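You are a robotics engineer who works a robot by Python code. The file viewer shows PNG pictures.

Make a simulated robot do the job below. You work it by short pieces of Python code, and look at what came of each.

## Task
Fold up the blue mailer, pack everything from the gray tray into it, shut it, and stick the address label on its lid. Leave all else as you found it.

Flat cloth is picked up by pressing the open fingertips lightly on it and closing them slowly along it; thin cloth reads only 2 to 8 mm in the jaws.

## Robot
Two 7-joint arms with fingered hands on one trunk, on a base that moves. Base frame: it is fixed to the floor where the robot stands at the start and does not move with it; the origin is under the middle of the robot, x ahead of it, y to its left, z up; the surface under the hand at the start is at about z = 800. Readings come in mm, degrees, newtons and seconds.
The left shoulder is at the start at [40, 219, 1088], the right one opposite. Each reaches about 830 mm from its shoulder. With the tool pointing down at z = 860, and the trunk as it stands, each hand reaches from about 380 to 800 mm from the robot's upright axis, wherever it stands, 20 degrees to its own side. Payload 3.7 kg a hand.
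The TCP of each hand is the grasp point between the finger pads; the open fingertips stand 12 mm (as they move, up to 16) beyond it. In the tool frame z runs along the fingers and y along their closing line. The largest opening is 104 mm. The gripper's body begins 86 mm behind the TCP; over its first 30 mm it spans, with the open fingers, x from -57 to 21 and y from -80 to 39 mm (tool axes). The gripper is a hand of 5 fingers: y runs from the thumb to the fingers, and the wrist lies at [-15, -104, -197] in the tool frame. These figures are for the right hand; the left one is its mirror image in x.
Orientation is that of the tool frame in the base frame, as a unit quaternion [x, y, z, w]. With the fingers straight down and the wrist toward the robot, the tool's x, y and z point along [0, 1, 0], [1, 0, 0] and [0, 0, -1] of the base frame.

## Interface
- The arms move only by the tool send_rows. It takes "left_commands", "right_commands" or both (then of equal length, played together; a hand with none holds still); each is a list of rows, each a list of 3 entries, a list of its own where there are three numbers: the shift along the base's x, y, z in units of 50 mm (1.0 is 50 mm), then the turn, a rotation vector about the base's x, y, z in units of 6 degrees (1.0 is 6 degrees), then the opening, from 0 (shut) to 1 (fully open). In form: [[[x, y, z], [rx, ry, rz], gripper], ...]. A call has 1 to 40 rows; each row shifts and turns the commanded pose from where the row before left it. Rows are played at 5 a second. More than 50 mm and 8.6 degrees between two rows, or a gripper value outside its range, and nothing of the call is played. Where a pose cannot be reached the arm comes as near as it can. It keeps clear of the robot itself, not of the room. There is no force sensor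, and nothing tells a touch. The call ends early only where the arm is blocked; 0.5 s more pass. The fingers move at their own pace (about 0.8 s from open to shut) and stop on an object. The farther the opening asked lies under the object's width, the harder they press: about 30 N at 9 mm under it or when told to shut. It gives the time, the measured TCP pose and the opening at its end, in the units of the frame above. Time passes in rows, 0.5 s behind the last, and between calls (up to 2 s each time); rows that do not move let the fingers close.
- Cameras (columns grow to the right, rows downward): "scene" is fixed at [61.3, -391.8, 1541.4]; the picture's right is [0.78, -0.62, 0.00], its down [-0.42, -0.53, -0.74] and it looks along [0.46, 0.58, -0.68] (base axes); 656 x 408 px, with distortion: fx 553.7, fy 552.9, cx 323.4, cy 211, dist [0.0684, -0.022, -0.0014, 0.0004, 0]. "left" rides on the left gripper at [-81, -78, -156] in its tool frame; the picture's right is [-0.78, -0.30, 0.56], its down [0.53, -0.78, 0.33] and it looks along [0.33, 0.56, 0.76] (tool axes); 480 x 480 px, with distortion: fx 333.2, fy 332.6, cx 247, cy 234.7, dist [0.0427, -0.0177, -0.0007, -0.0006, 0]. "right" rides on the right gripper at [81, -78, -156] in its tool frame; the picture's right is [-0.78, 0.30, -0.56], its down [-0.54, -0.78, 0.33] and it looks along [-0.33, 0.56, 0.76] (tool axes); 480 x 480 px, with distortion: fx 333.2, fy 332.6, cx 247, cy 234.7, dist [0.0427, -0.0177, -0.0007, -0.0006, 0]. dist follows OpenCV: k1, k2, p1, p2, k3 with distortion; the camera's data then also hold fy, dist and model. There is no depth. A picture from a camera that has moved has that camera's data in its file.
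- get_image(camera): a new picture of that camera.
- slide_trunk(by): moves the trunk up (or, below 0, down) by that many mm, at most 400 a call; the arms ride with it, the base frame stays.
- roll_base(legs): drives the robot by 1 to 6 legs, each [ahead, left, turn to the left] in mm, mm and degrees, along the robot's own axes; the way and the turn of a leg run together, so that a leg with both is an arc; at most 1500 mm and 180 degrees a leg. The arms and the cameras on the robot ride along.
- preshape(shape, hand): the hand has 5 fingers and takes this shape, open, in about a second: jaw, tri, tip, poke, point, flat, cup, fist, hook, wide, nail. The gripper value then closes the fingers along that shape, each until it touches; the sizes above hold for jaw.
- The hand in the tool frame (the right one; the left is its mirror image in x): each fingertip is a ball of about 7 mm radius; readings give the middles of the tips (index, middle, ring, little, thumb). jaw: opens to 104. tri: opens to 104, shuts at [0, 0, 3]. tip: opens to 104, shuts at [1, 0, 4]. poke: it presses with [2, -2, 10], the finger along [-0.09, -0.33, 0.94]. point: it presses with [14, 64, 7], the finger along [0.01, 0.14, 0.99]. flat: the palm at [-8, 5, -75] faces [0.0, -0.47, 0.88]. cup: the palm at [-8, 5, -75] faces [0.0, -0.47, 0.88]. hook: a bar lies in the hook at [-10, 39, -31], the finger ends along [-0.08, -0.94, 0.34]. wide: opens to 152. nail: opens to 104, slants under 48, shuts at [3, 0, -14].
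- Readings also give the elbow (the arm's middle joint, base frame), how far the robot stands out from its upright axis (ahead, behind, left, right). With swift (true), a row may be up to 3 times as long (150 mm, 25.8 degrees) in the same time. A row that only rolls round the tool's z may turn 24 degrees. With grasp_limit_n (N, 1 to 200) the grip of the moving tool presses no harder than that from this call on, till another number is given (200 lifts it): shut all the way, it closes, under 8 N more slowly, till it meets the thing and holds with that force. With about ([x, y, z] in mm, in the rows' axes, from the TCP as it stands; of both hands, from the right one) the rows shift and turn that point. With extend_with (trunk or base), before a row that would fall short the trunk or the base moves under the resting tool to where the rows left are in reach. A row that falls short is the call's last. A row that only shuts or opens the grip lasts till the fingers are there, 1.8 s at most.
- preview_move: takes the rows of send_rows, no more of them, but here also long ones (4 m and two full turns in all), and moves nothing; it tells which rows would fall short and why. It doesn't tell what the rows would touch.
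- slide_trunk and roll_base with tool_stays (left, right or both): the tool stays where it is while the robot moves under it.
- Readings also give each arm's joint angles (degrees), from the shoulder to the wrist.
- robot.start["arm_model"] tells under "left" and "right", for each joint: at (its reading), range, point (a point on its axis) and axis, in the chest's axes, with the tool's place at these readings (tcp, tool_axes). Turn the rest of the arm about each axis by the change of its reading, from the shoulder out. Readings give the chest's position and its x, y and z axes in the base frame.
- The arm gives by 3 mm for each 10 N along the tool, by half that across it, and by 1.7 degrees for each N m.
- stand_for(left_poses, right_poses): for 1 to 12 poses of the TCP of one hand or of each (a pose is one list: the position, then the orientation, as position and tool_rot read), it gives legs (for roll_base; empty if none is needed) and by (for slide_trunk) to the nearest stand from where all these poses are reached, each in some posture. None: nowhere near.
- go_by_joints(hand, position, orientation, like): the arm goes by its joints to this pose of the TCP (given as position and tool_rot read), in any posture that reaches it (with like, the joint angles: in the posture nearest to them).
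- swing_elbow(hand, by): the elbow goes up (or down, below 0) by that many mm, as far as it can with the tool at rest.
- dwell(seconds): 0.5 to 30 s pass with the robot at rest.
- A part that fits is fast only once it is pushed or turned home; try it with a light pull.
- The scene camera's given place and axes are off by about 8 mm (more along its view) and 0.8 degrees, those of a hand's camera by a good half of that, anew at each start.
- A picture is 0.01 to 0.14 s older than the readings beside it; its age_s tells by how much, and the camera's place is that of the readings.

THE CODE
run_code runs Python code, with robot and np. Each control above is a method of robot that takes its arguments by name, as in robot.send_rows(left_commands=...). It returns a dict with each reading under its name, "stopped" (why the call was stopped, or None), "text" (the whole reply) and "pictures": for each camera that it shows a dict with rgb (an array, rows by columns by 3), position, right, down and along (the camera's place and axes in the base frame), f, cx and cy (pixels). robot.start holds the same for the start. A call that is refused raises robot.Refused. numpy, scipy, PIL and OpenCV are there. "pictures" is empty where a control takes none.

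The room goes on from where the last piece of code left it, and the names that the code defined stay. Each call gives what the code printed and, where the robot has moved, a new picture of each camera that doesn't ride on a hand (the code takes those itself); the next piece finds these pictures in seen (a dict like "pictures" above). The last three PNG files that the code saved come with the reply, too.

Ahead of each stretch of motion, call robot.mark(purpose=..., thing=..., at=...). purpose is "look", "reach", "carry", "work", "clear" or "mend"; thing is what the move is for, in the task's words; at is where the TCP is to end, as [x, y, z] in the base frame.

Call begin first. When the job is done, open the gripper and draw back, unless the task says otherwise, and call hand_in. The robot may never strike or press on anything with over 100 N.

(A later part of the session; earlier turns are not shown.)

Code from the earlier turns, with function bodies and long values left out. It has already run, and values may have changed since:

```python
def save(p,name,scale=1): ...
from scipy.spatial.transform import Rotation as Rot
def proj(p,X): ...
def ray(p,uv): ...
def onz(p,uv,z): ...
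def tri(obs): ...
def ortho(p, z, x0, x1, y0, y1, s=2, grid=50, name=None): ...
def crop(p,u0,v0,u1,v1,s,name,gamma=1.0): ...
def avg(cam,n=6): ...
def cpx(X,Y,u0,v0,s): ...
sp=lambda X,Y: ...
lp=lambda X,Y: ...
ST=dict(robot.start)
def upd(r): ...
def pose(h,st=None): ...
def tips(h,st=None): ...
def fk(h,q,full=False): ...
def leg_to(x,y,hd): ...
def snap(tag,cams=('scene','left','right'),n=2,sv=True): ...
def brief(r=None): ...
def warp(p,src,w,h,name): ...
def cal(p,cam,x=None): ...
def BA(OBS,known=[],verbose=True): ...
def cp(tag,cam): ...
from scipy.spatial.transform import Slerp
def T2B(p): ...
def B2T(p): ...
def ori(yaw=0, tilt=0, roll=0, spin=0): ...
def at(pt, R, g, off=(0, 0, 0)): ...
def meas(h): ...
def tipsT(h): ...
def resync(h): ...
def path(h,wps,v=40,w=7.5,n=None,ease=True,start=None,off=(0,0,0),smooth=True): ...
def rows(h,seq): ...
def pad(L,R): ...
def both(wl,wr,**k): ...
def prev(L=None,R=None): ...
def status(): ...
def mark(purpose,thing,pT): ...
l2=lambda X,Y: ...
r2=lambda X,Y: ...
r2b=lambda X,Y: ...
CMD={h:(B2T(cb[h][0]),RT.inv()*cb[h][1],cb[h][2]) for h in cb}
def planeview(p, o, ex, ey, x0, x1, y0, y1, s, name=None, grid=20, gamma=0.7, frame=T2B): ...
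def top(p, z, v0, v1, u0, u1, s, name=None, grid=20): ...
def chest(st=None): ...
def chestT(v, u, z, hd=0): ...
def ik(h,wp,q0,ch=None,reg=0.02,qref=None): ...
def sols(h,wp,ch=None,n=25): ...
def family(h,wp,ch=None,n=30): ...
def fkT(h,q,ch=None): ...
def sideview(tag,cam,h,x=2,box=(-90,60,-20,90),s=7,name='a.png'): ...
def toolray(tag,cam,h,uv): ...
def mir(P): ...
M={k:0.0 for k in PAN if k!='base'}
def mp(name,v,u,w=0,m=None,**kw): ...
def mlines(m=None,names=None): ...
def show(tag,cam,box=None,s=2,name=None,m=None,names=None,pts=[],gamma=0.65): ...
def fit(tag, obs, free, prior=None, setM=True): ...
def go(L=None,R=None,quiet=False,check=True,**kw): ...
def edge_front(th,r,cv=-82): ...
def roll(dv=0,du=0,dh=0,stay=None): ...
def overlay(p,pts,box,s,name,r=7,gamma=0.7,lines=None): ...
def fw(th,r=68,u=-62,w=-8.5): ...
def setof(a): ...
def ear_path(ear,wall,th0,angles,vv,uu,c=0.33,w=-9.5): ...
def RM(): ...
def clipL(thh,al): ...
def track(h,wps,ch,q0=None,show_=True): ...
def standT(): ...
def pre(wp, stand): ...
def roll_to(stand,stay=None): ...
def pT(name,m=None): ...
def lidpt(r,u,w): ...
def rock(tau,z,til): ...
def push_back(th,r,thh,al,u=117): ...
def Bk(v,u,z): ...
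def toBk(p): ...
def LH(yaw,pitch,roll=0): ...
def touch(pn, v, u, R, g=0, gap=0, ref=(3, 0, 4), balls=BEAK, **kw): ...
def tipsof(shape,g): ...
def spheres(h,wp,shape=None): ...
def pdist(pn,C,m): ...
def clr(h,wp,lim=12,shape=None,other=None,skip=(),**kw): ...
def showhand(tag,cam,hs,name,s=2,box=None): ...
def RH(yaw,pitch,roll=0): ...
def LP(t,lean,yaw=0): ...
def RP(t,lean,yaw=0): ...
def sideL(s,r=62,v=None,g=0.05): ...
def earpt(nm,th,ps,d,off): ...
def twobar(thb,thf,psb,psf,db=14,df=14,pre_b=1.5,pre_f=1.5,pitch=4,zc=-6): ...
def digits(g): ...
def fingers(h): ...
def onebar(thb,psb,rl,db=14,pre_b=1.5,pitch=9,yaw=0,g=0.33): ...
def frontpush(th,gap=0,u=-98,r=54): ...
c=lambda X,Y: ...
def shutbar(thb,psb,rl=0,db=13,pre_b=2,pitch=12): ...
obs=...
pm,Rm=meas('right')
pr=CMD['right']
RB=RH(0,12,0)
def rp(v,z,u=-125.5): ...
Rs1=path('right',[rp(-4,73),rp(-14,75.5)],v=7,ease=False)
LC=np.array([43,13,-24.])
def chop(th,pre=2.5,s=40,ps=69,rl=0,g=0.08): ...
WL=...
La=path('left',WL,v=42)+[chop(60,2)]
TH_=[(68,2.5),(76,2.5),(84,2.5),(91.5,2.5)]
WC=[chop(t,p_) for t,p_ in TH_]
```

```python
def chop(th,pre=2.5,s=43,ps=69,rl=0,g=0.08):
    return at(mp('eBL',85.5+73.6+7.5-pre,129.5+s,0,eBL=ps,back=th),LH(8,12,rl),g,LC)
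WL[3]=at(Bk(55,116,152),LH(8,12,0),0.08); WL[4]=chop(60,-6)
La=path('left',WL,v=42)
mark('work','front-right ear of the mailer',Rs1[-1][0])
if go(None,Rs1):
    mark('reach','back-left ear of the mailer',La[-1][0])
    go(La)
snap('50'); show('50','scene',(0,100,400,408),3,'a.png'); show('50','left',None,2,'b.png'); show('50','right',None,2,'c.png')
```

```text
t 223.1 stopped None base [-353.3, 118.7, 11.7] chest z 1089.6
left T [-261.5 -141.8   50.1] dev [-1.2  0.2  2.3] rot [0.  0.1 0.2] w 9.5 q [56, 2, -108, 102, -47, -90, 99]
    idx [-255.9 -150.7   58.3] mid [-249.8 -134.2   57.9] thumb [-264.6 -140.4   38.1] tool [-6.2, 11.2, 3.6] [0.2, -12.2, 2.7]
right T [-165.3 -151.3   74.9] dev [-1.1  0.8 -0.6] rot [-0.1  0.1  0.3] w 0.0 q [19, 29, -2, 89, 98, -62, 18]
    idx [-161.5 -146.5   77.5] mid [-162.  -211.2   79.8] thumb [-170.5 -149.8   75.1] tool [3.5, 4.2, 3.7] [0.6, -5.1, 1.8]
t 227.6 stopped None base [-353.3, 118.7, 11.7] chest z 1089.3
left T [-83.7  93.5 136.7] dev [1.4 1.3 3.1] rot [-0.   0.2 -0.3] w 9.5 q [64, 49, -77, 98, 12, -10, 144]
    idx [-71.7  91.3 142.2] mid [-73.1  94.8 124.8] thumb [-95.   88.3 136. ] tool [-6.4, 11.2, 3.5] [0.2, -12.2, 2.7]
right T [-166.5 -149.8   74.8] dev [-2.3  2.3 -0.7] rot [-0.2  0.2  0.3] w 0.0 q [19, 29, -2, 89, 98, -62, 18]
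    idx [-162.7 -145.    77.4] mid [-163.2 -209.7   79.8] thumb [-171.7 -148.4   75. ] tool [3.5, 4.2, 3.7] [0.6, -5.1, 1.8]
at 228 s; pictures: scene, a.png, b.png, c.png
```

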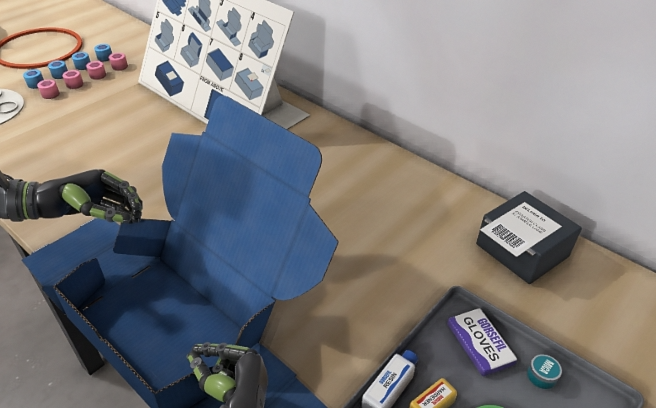

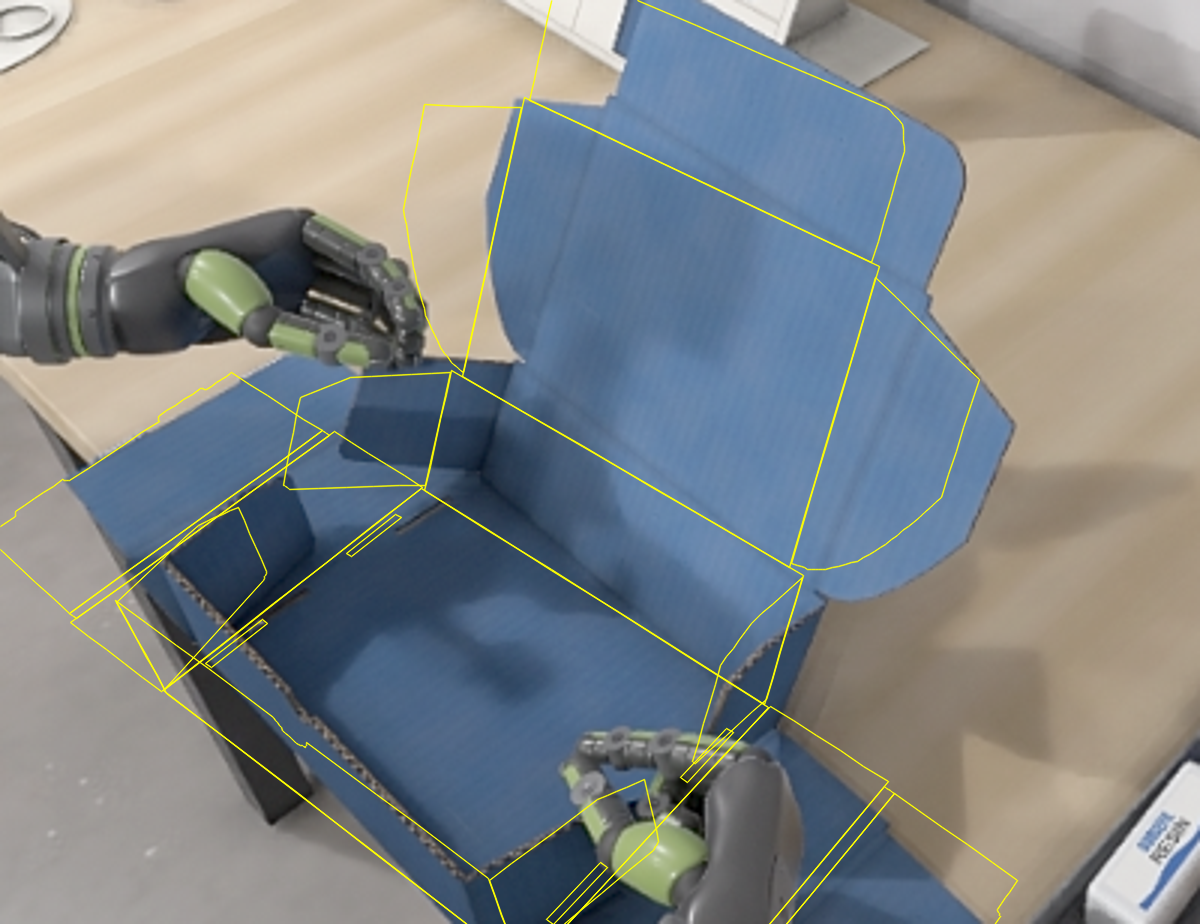

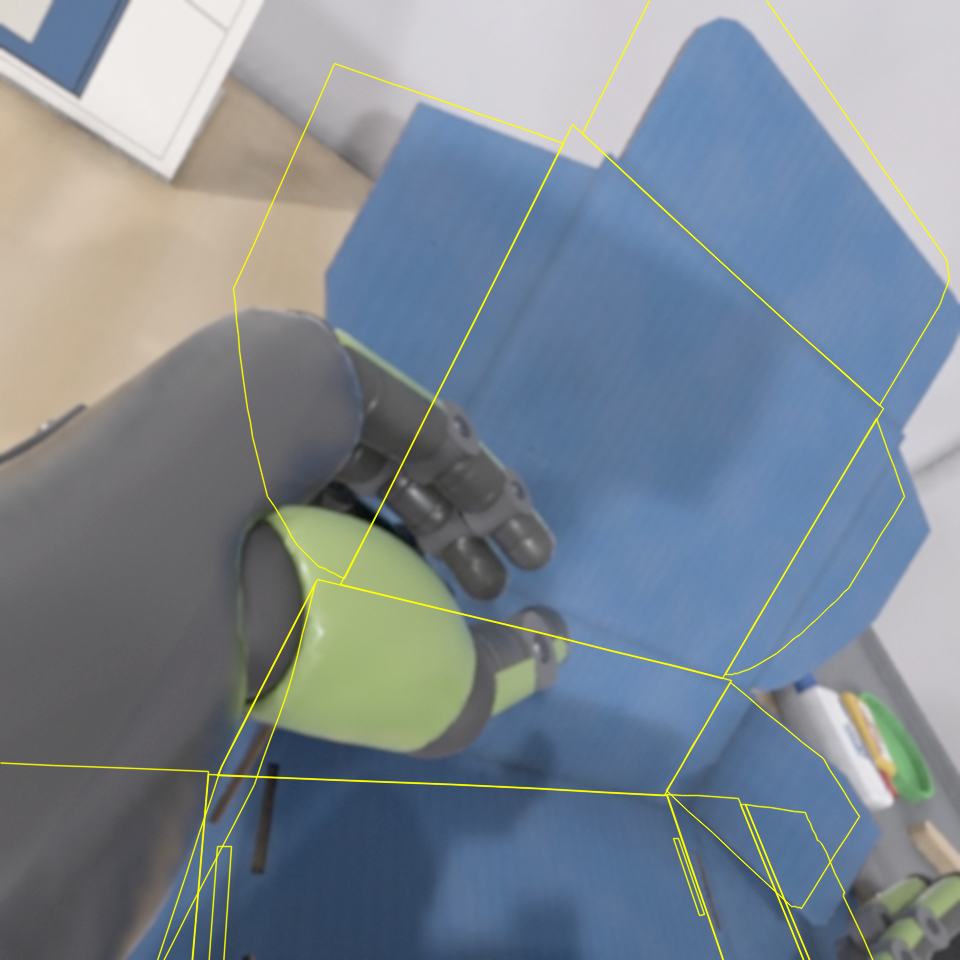

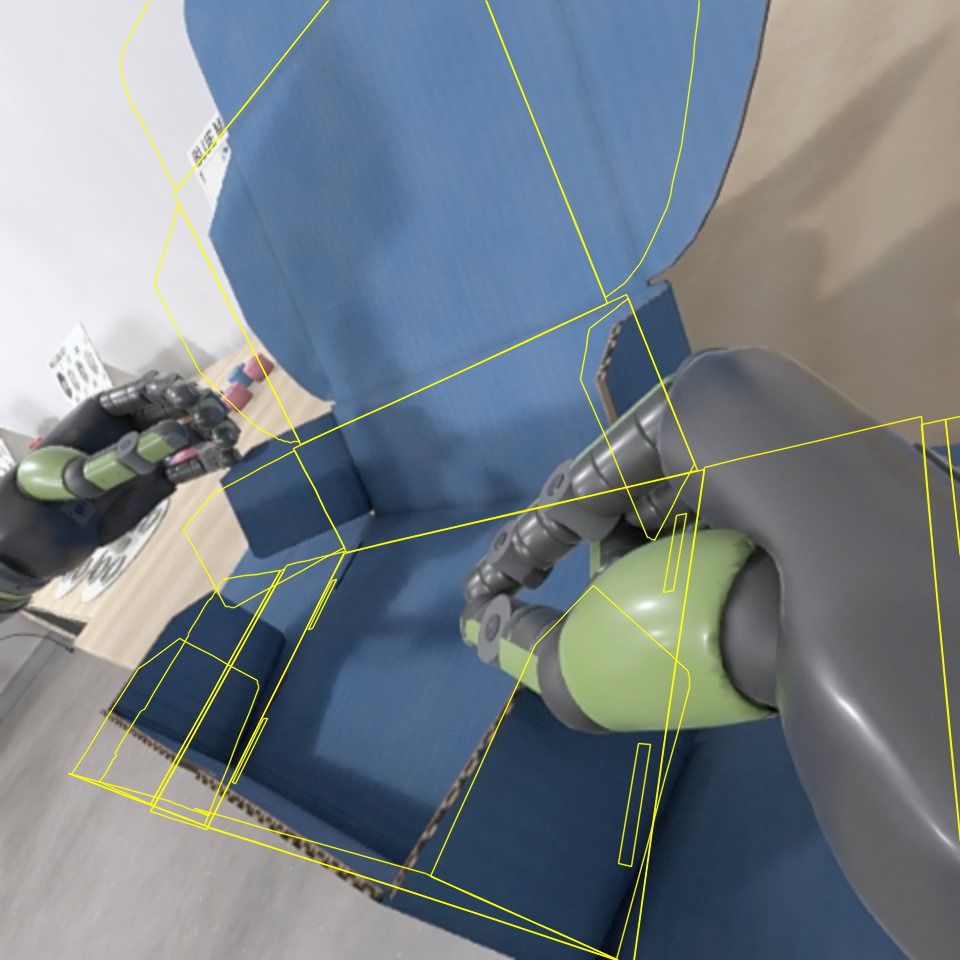

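```python
M.update(yaw=-4,dv=-145)
obs=[('scene','flR',301.5,-190,c(1015,425)),('scene','flL',301.5,190,c(517,99)),('scene','base',85.5,131,c(481,470)),('scene','base',85.5,-131,c(777,727)),('scene','iL',-79.6,293,c(26+45,482)),
('scene','front',-163.5,129.5,c(165,558)),('scene','front',-163.5,-129.5,c(470,880)),('scene','back',163.5,-129.5,c(826,597)),('scene','back',163.5,129.5,c(514,362)),('scene','eFL',-146,210,c(289,475)),('scene','eBL',92,210,c(338,450)),
('right','eBR',146,-210,lp(599,378)),('right','back',163.5,-129.5,lp(668,282)),('right','front',-163.5,129.5,lp(104,713)),('right','front',-163.5,-129.5,lp(388,895)),('right','base',85.5,131,lp(373,513)),('right','eFL',-146,210,lp(209,594)),('right','eBL',146,210,lp(220,484)),('left','flL',301.5,190,lp(420,102))]
obs=[o for o in obs if o[1]!='iL']
fit('50',obs,['dv','du','yaw','back','lid','front','eBR','eFL','eBL'])
show('50','scene',(0,100,400,408),3,'a.png'); show('50','right',None,2,'c.png')
pm,Rm=meas('right'); print('TCP',np.round(toBk(pm),1),'tips',np.round(toBk(tipsT('right')[0]),1),np.round(toBk(tipsT('right')[4]),1))
for nm,v,u in[('iL',-79.6,293),('sL',-86.5,210),('iR',-79.6,-293),('iR',79.6,-293)]:
    p=mp(nm,v,u); print(nm,np.round(p),'overhang',round(-206+0.054*p[1]-p[0]))
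```

```text
{'dv': -150.5, 'du': -29.9, 'yaw': -2.7, 'back': 58.3, 'lid': 0.8, 'front': 90.3, 'eBR': 78.8, 'eFL': 73.8, 'eBL': 65.8} res [0.1 0.9 1.4 1.2 1.6 1.5 2.  1.2 0.6 0.8 1.6 2.4 0.8 2.9 1.5 1.1 2.4 3.4]
TCP [ -10.4 -120.5   74.8] tips [  -6.8 -115.6   77.4] [ -15.7 -119.4   75. ]
iL [-216.  266.   10.] overhang 25
sL [-227.  184.    1.] overhang 31
iR [-244. -319.    1.] overhang 20
iR [ -85. -326.    1.] overhang -139
at 228 s; pictures: a.png, c.png
```

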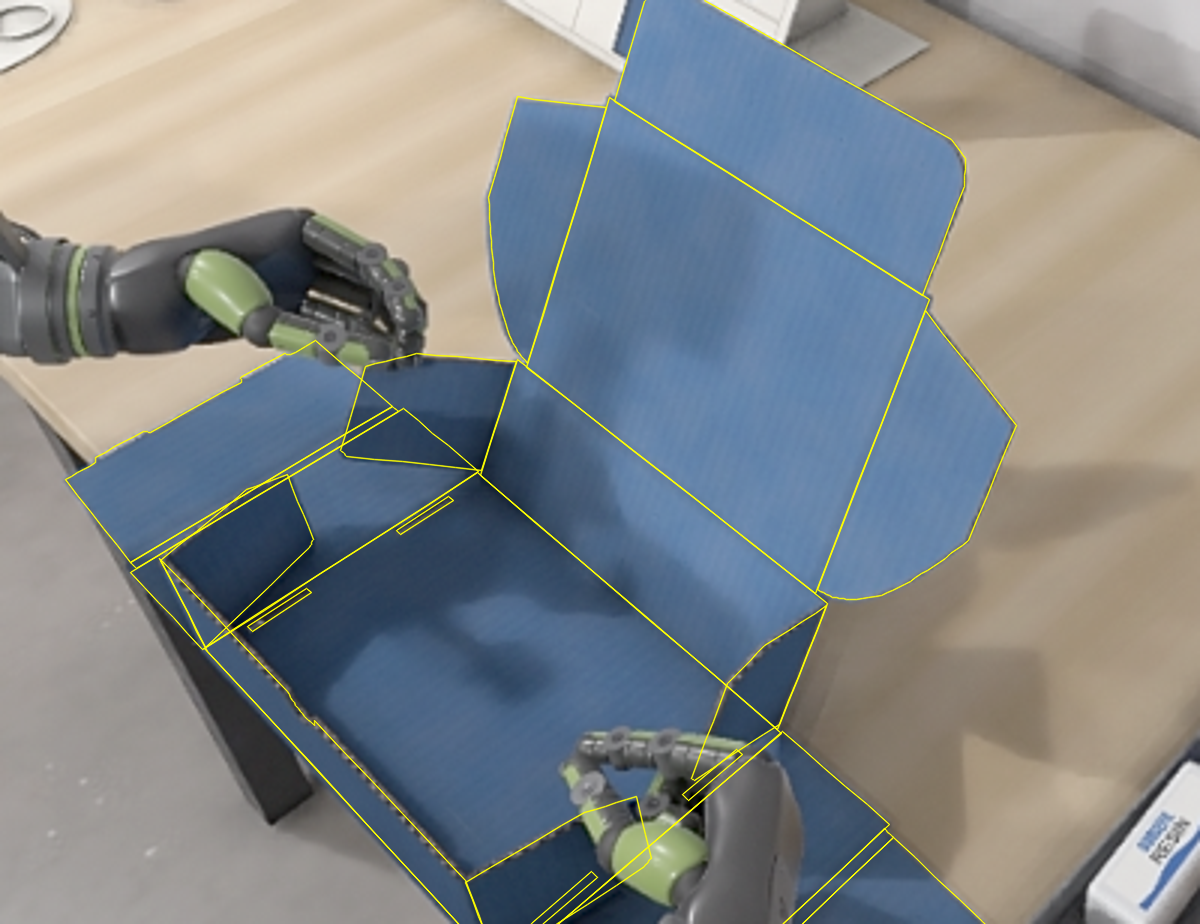

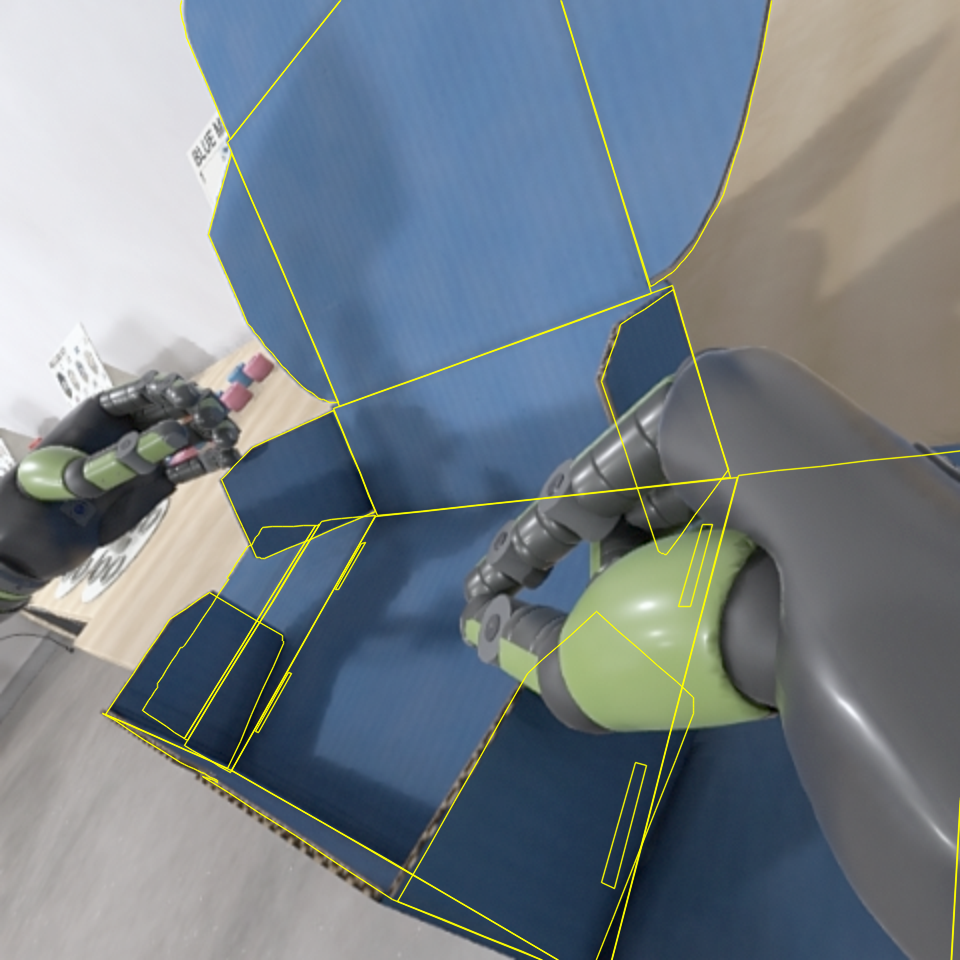

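```python
M.update(sL=0,iL=0)
pr=CMD['right']; wr=(pr[0]+[0,0,-5.5],pr[1],0)
th0=M['back']; psL=M['eBL']
La=path('left',[chop(th0,-7,ps=psL)],v=14,ease=False)+[chop(th0,2,ps=psL)]
for a in La: print(np.round(toBk(a[0])),clr('left',a))
TH_=[(67,2.5),(76,2.5),(84,2.5),(91.5,2.5)]
WC=[chop(t,p_,ps=psL+2) for t,p_ in TH_]
for (t,p_),a in zip(TH_,WC): print(t,np.round(toBk(a[0])),clr('left',a,back=t),'|',clr('right',wr,back=t,front=92))
mark('work','back wall of the mailer',WC[-1][0])
go(La+path('left',WC,v=7,start=La[-1]),path('right',[wr],n=2,ease=False))
M.update(back=91,lid=0,front=92)
snap('51'); show('51','scene',(0,100,400,408),3,'a.png'); show('51','left',None,2,'b.png'); show('51','right',None,2,'c.png')
```

```text
[ 70. 121. 134.] eBL:lit5 0
[ 80. 117. 134.] eBL:lit5 4
[ 90. 113. 134.] eBL:lit6 9
[ 85. 113. 126.] eBL:lit5 0
67 [ 71. 112. 126.] eBL:lit5 -1 | eFR:th5 -6, eBR:mid2 3
76 [ 58. 112. 124.] eBL:lit5 -2 | eFR:th5 -6, eBR:mid2 0
84 [ 46. 112. 120.] eBL:lit5 -2 | eFR:th5 -6, eBR:mid2 1
91.5 [ 35. 112. 116.] eBL:lit5 -3 | eFR:th5 -6, eBR:mid2 2
t 230.7 stopped None base [-353.3, 118.7, 11.7] chest z 1090.4
left T [-108.7   81.3  122.4] dev [1.3 1.  6.8] rot [ 0.6 -0.7 -0.4] w 9.0 q [66, 49, -82, 96, 15, 0, 140]
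    idx [-97.2  77.4 128. ] mid [-97.8  81.2 110.7] thumb [-120.6   77.6  121.5] tool [-6.4, 11.2, 3.5] [0.2, -12.2, 2.7]
right T [-167.  -152.3   72.1] dev [-2.9 -0.2  2.1] rot [ 0.   0.1 -0.3] w 0.0 q [18, 29, -2, 89, 98, -62, 18]
    idx [-162.4 -147.    74.2] mid [-164.8 -214.4   76.9] thumb [-171.1 -150.6   73.8] tool [3.1, 5.0, 4.4] [2.1, -3.9, 1.6]
at 231 s; pictures: scene, a.png, b.png, c.png
```

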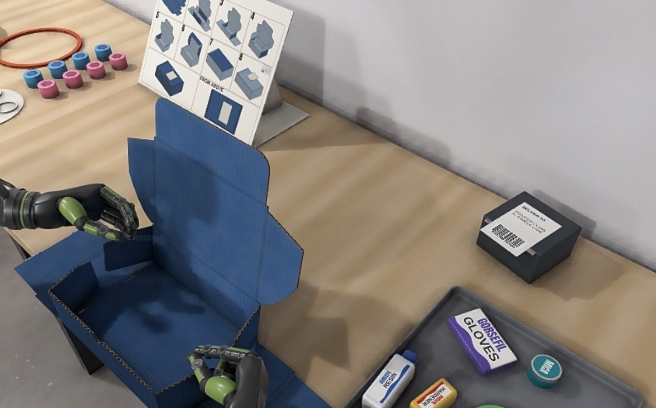

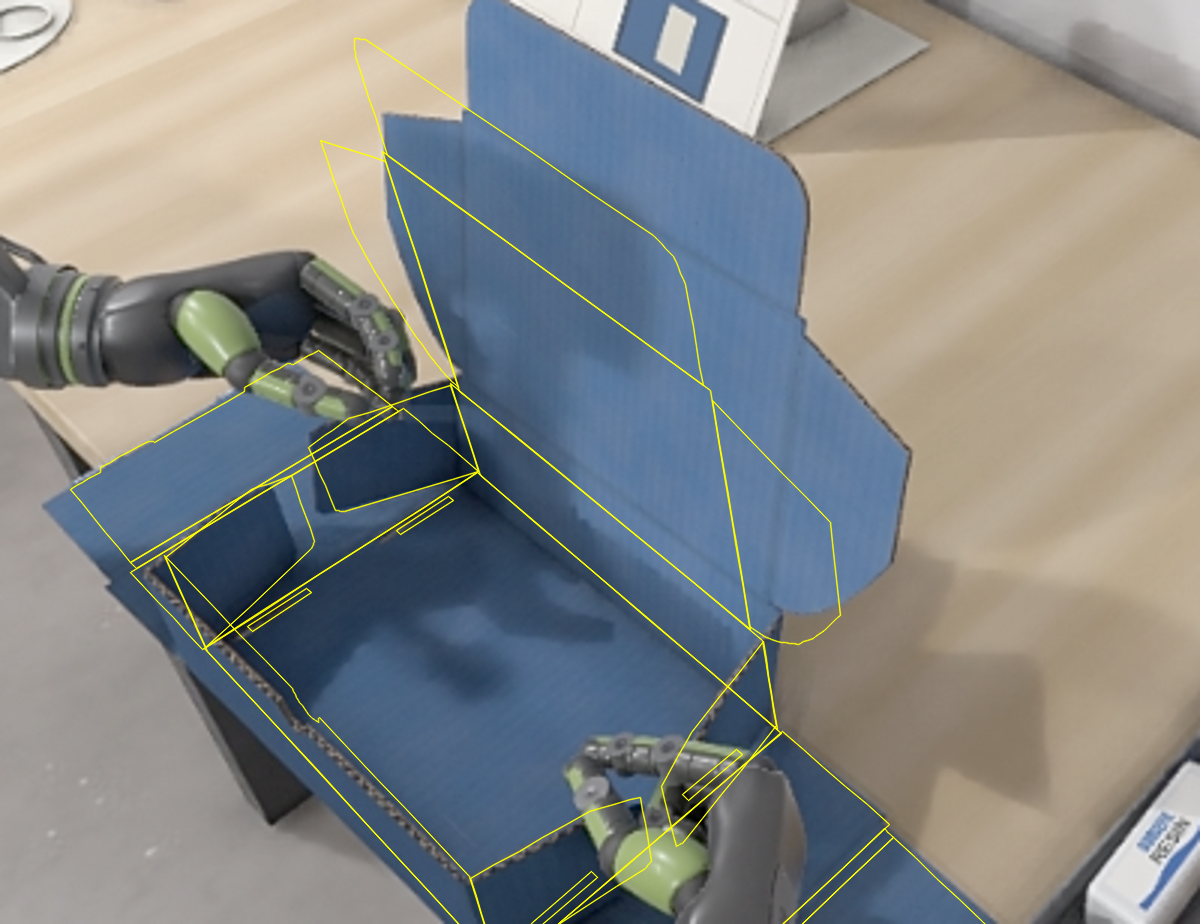

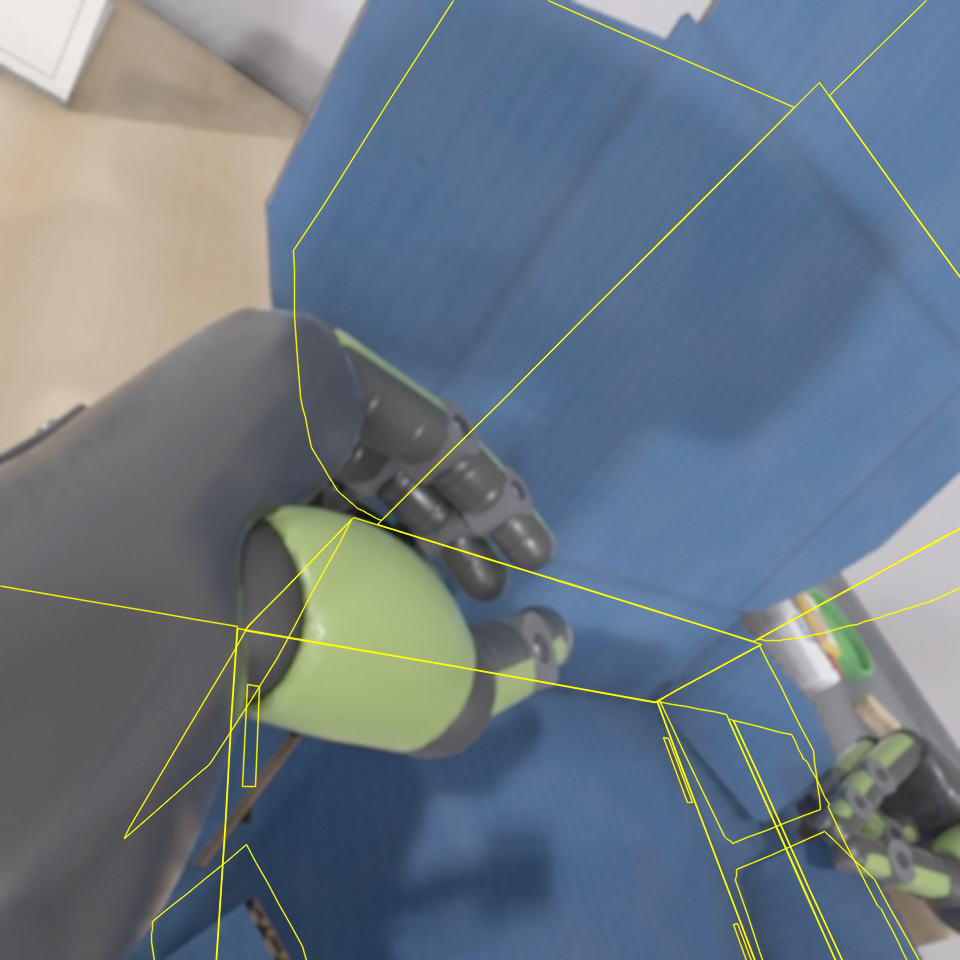

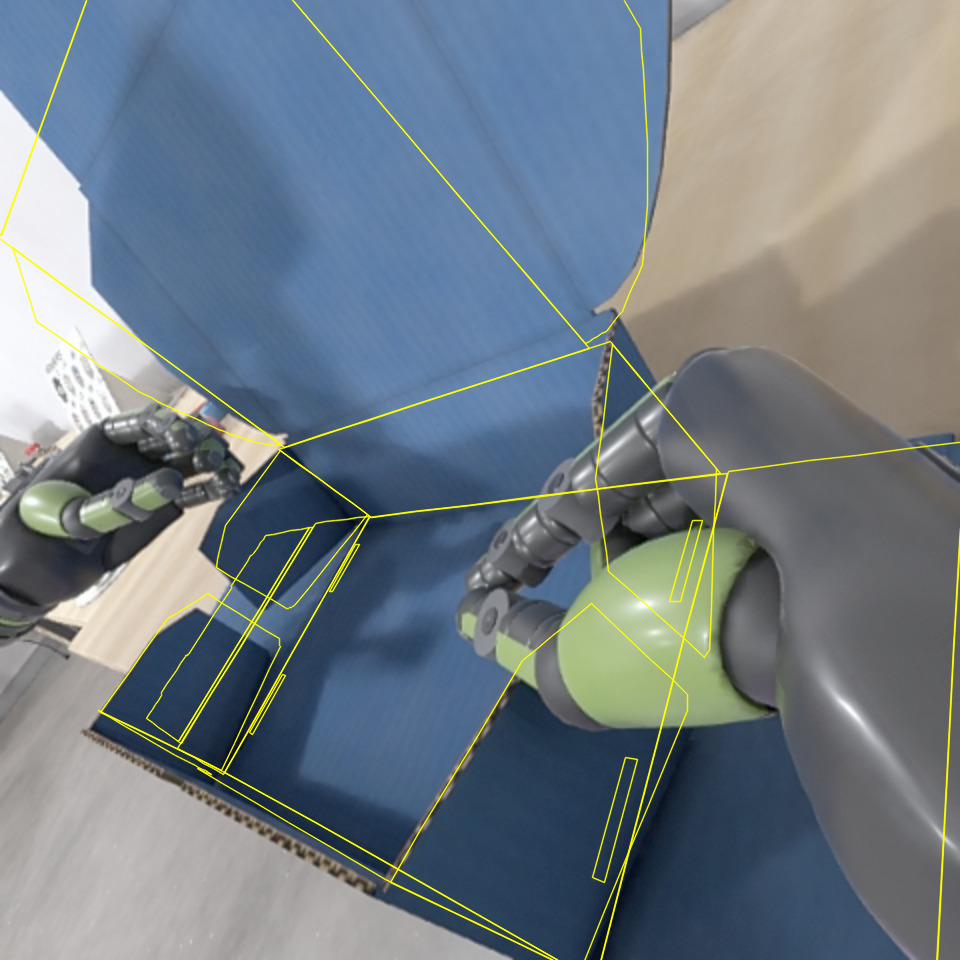

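```python
M.update(yaw=0,dv=-157,back=78)
obs=[('scene','flR',301.5,-190,c(911,451)),('scene','flL',301.5,190,c(383,114)),('scene','iL',-79.6,293,c(44,507)),('scene','sL',-86.5,210,c(106,586)),
('scene','front',-163.5,129.5,c(144,572)),('scene','front',-163.5,-129.5,c(467,884)),('scene','back',163.5,-129.5,c(780,616)),('scene','eFL',-146,210,c(272,485)),('scene','eBL',92,210,c(317,507)),
('right','back',163.5,-129.5,lp(614,311)),('right','front',-163.5,129.5,lp(84,733)),('right','front',-163.5,-129.5,lp(383,889)),('right','eFL',-146,210,lp(197,609)),('right','eBL',146,210,lp(201,549)),('left','flL',238.5,190,lp(266,205)),('right','eBR',158.3,-185.5,lp(598,425)),('left','eBR',92,-210,lp(752,820))]
fit('51',obs,['dv','du','yaw','back','lid','front','eBR','eFL','eBL'])
show('51','scene',(170,290,300,408),8,'a.png'); show('51','left',(320,290,480,480),5,'b.png'); crop(cp('51','left'),320,290,480,480,5,'c.png',0.55)
pm,Rm=meas('right'); print('TCP',np.round(toBk(pm),1),'tips',np.round(toBk(tipsT('right')),1))
for d in(0,14,27): print('ear in tool',np.round(Rm.inv().apply(earpt('eBR',M['back'],M['eBR'],d,0)-pm),1))
print(np.round(Rm.inv().apply(mp('eBR',92,-210)-pm),1)); print(ST['right_fingertips'])
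```

```text
{'dv': -154.3, 'du': -29.1, 'yaw': -0.5, 'back': 80.9, 'lid': -5.2, 'front': 89.7, 'eBR': 75.3, 'eFL': 76.2, 'eBL': 65.9} res [1.  0.7 1.1 1.8 0.5 1.1 1.  0.8 1.5 3.3 0.4 2.6 1.8 3.  2.  3.2 2.2]
TCP [ -11.6 -123.3   72.1] tips [[  -7.1 -117.9   74.2]
 [  -8.9 -185.4   76.9]
 [  -9.7 -193.3   60.9]
 [  -9.9 -200.2   50.6]
 [ -15.7 -121.7   73.8]]
ear in tool [ -5.2  27.2 -28.8]
ear in tool [ -0.5  40.4 -27.8]
ear in tool [  3.8  52.6 -26.8]
[-57.2  18.8 -17. ]
[[3.1, 5.0, 4.4], [-8.2, -2.9, -61.7], [-25.5, -4.4, -66.0], [-37.0, -5.3, -70.6], [2.1, -3.9, 1.6]]
at 231 s; pictures: a.png, b.png, c.png
```

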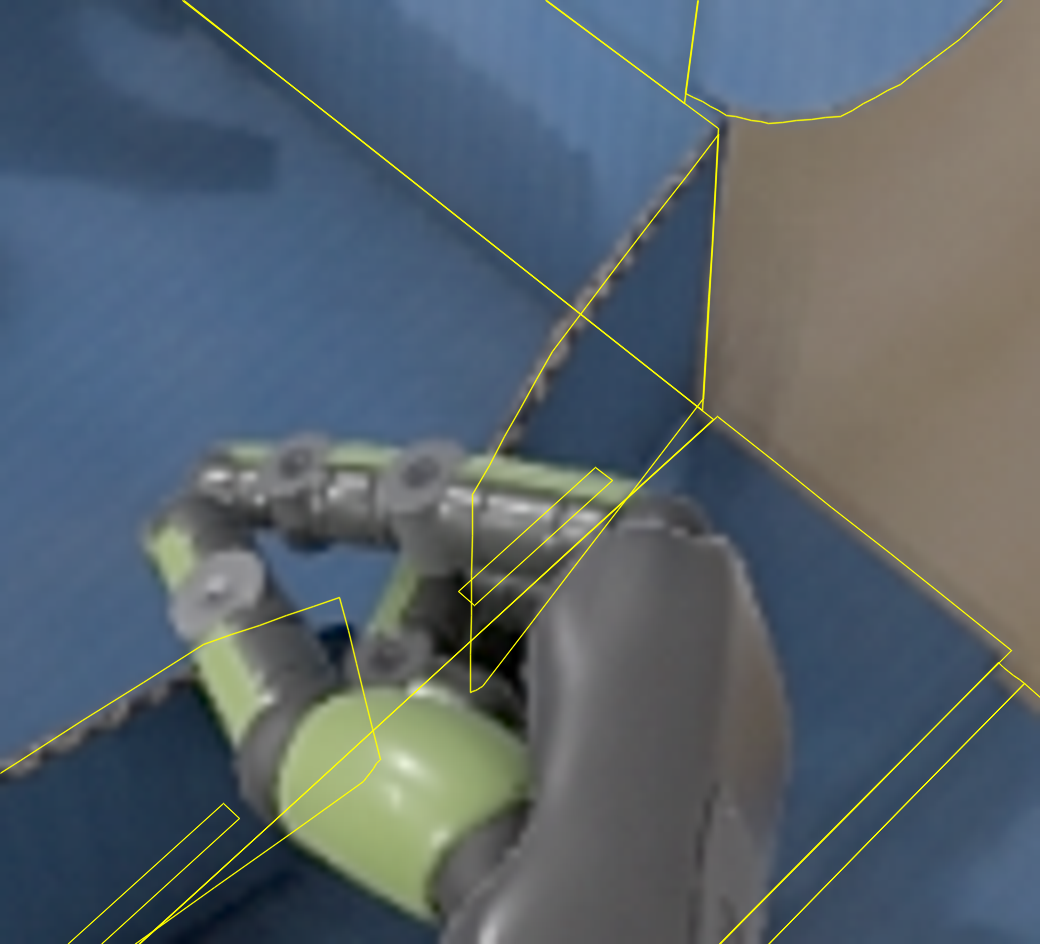

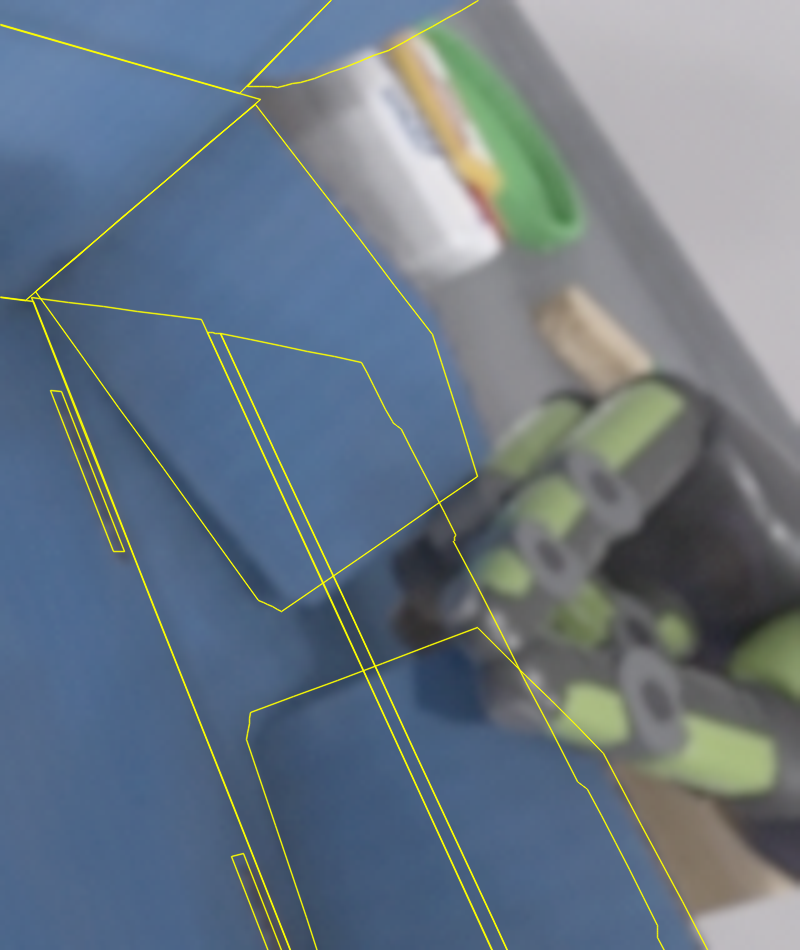

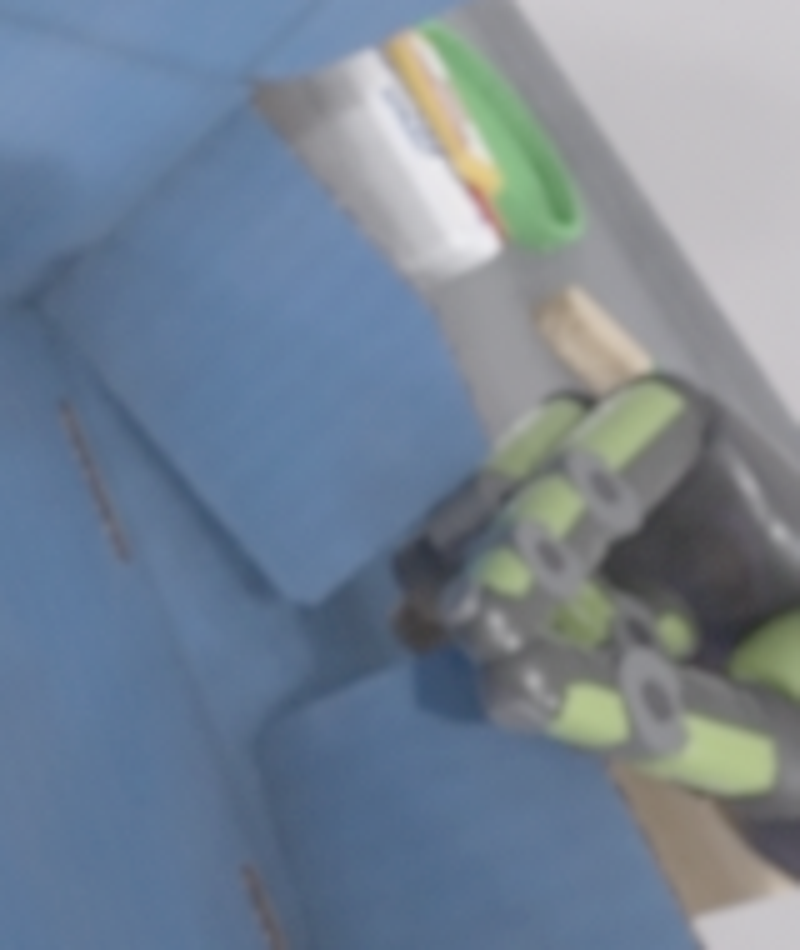

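```python
TCs=np.array([0,-18,-15.])
pr=CMD['right']; piv=pr[0]+pr[1].apply(TCs)
wr=at(piv+RM().apply([0,-8,-0.5]),RH(7,12,0),0,TCs)
pm,Rm=meas('right'); dv_=pm-pr[0]
for d in(0,14): print('ear in tool',np.round(wr[1].inv().apply(earpt('eBR',81,76,d,0)-wr[0]-dv_),1),np.round(wr[1].inv().apply(earpt('eBR',91,76,d,0)-wr[0]-dv_),1))
pl=CMD['left']; wl=(pl[0]+RM().apply([-13,0,-1.5]),pl[1],pl[2])
print('chop target',np.round(toBk(chop(91.5,2,ps=68)[0]),1),'cmd',np.round(toBk(wl[0]),1))
Rr=path('right',[wr],n=4,ease=False,off=TCs); Ll=[pl]*3+path('left',[wl],n=4,ease=False)
go(Ll,Rr)
M.update(back=91,lid=-2)
snap('52'); show('52','scene',(0,100,400,408),3,'a.png'); show('52','left',None,2,'b.png'); show('52','right',None,2,'c.png')
```

```text
ear in tool [ -0.8  27.8 -10.5] [-13.7  16.4  -9.2]
ear in tool [ 4.3 40.3 -6.9] [-6.4 28.  -6.1]
chop target [ 35.2 111.7 116.1] cmd [ 30.2 109.7 114.1]
t 232.6 stopped None base [-353.3, 118.7, 11.7] chest z 1091.2
left T [-124.5   80.8  119.3] dev [-1.4  0.4  5.2] rot [ 0.4 -0.2 -0.3] w 8.9 q [63, 51, -80, 100, 15, -2, 139]
    idx [-112.9   77.   124.8] mid [-113.7   80.7  107.5] thumb [-136.4   77.1  118.5] tool [-6.4, 11.2, 3.5] [0.2, -12.2, 2.7]
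right T [-164.4 -163.6   72.5] dev [-3.3  0.5  3. ] rot [-0.  -0.1 -0.3] w 0.0 q [11, 28, 1, 99, 88, -50, 27]
    idx [-159.6 -159.5   74.6] mid [-176.  -222.3   76.7] thumb [-168.  -161.1   74.2] tool [3.0, 4.2, 4.2] [2.1, -3.9, 1.6]
at 233 s; pictures: scene, a.png, b.png, c.png
```

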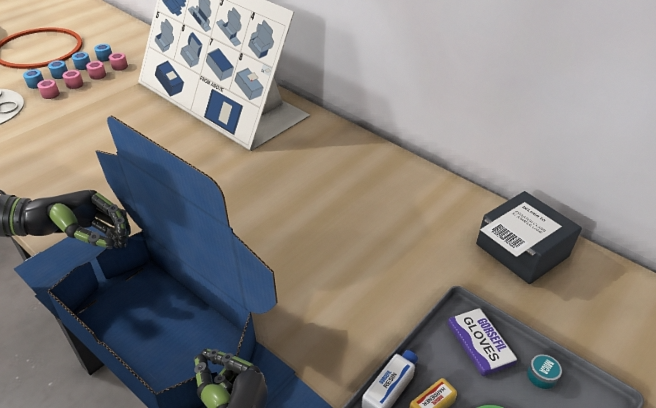

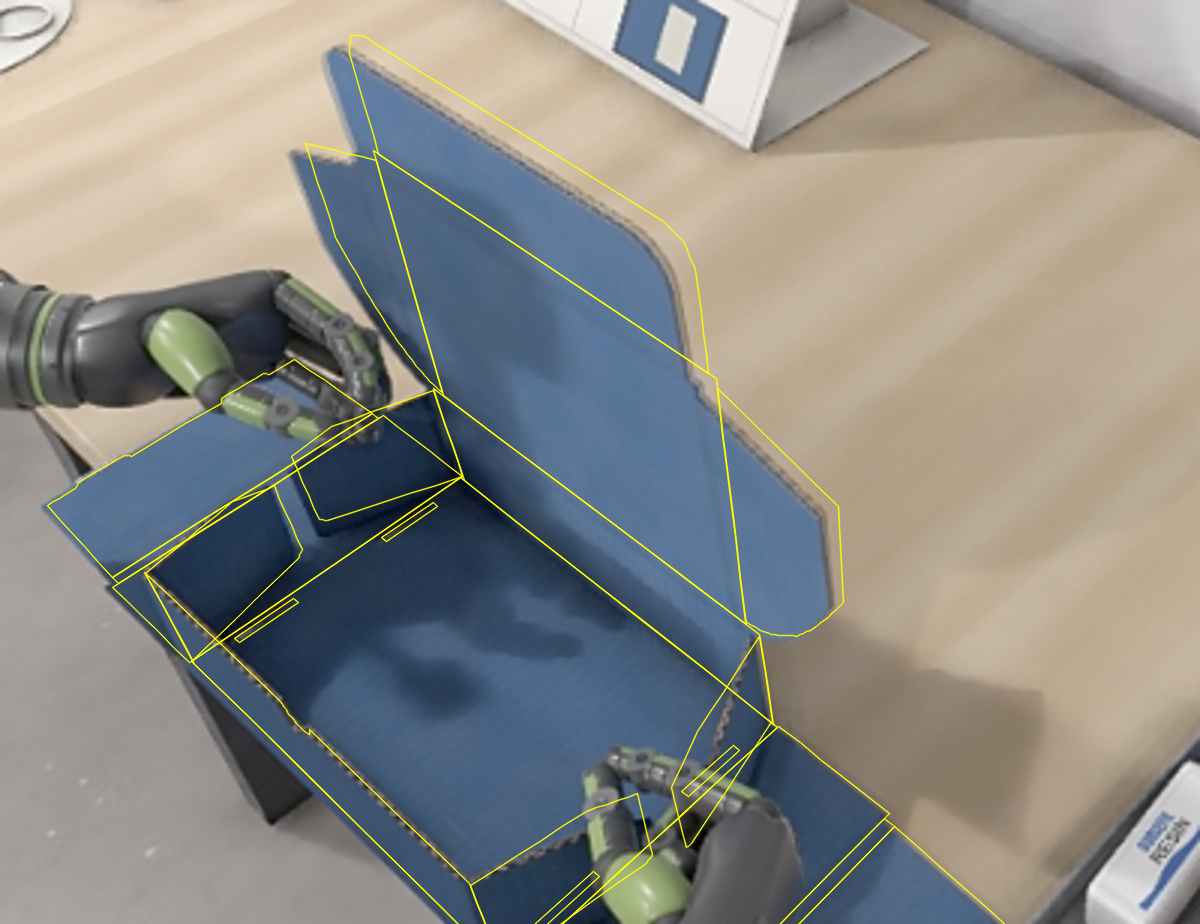

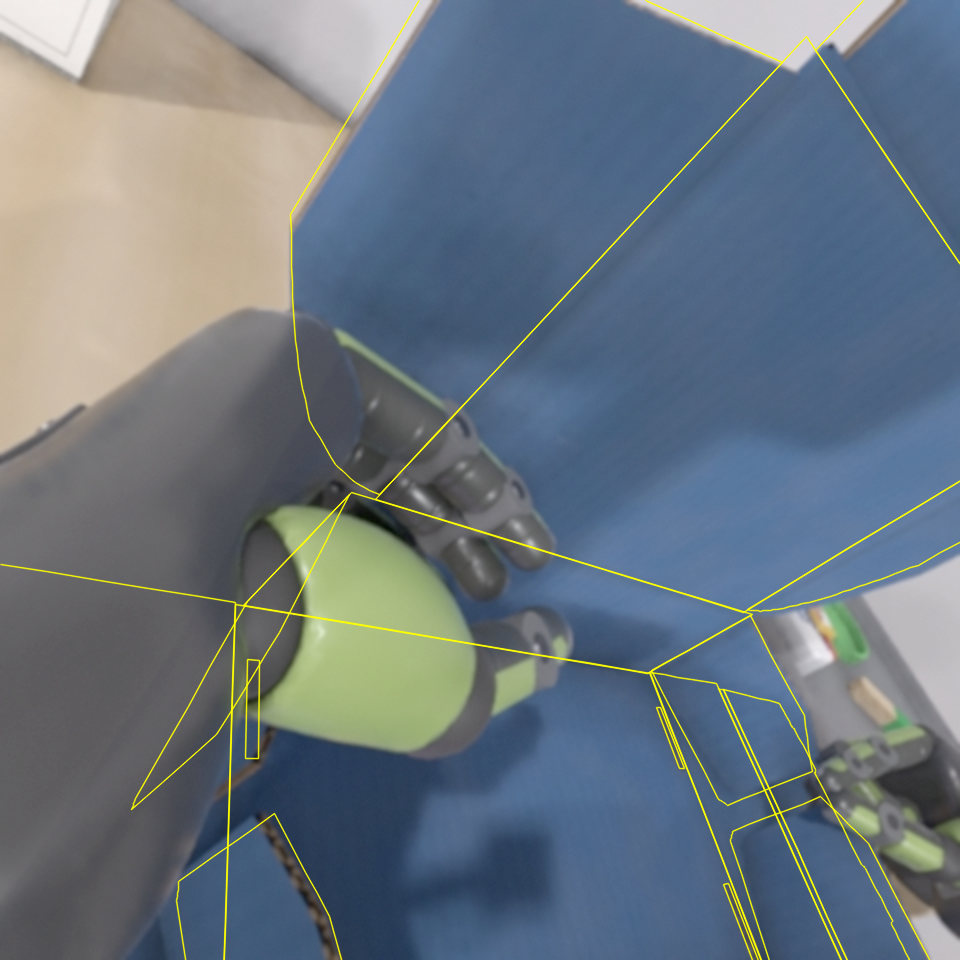

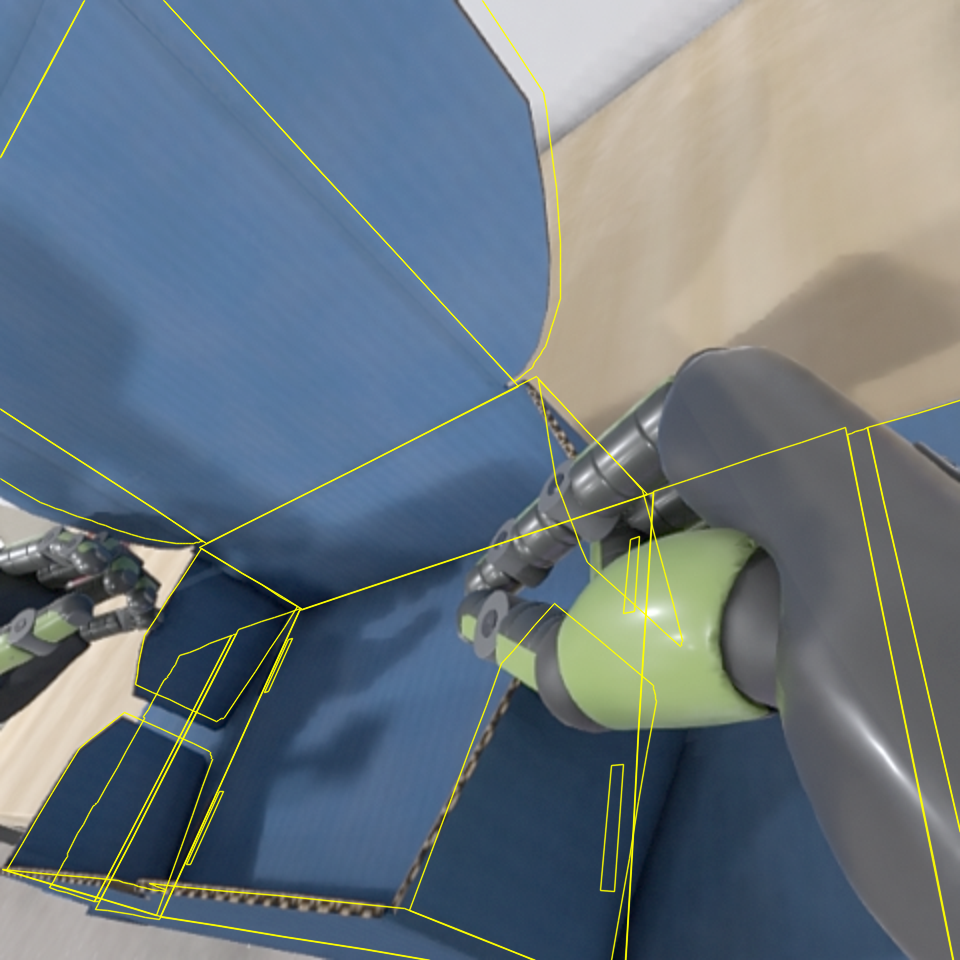

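```python
M.update(back=93,eBR=60,eFR=73)
obs=[('scene','flR',301.5,-190,c(825,513)),('scene','flL',301.5,190,c(290,152)),('scene','iL',-79.6,293,c(42,507)),('scene','sL',-86.5,210,c(106,587)),
('scene','front',-163.5,129.5,c(144,574)),('scene','front',-163.5,-129.5,c(470,886)),('scene','back',163.5,-129.5,c(752,637)),('scene','eFL',-146,210,c(272,487)),
('right','back',163.5,-129.5,lp(527,385)),('right','front',-163.5,129.5,lp(3,870)),('right','front',-163.5,-129.5,lp(393,912)),('right','eFL',-146,210,lp(123,714)),('right','eBL',146,210,lp(133,693)),('left','flL',238.5,190,lp(293,230))]
fit('52',obs,['dv','du','yaw','back','lid','front','eFL','eBL'])
show('52','scene',(170,290,300,408),8,'a.png'); show('52','left',(320,290,480,480),5,'b.png'); show('52','right',(180,160,380,480),3,'c.png')
```

```text
{'dv': -156.7, 'du': -28.3, 'yaw': -0.6, 'back': 92.4, 'lid': -2.0, 'front': 90.7, 'eFL': 75.8, 'eBL': 66.8} res [1.8 1.  0.5 0.4 1.2 1.7 1.2 0.2 2.9 1.1 3.4 0.9 0.7 2.5]
at 233 s; pictures: a.png, b.png, c.png
```

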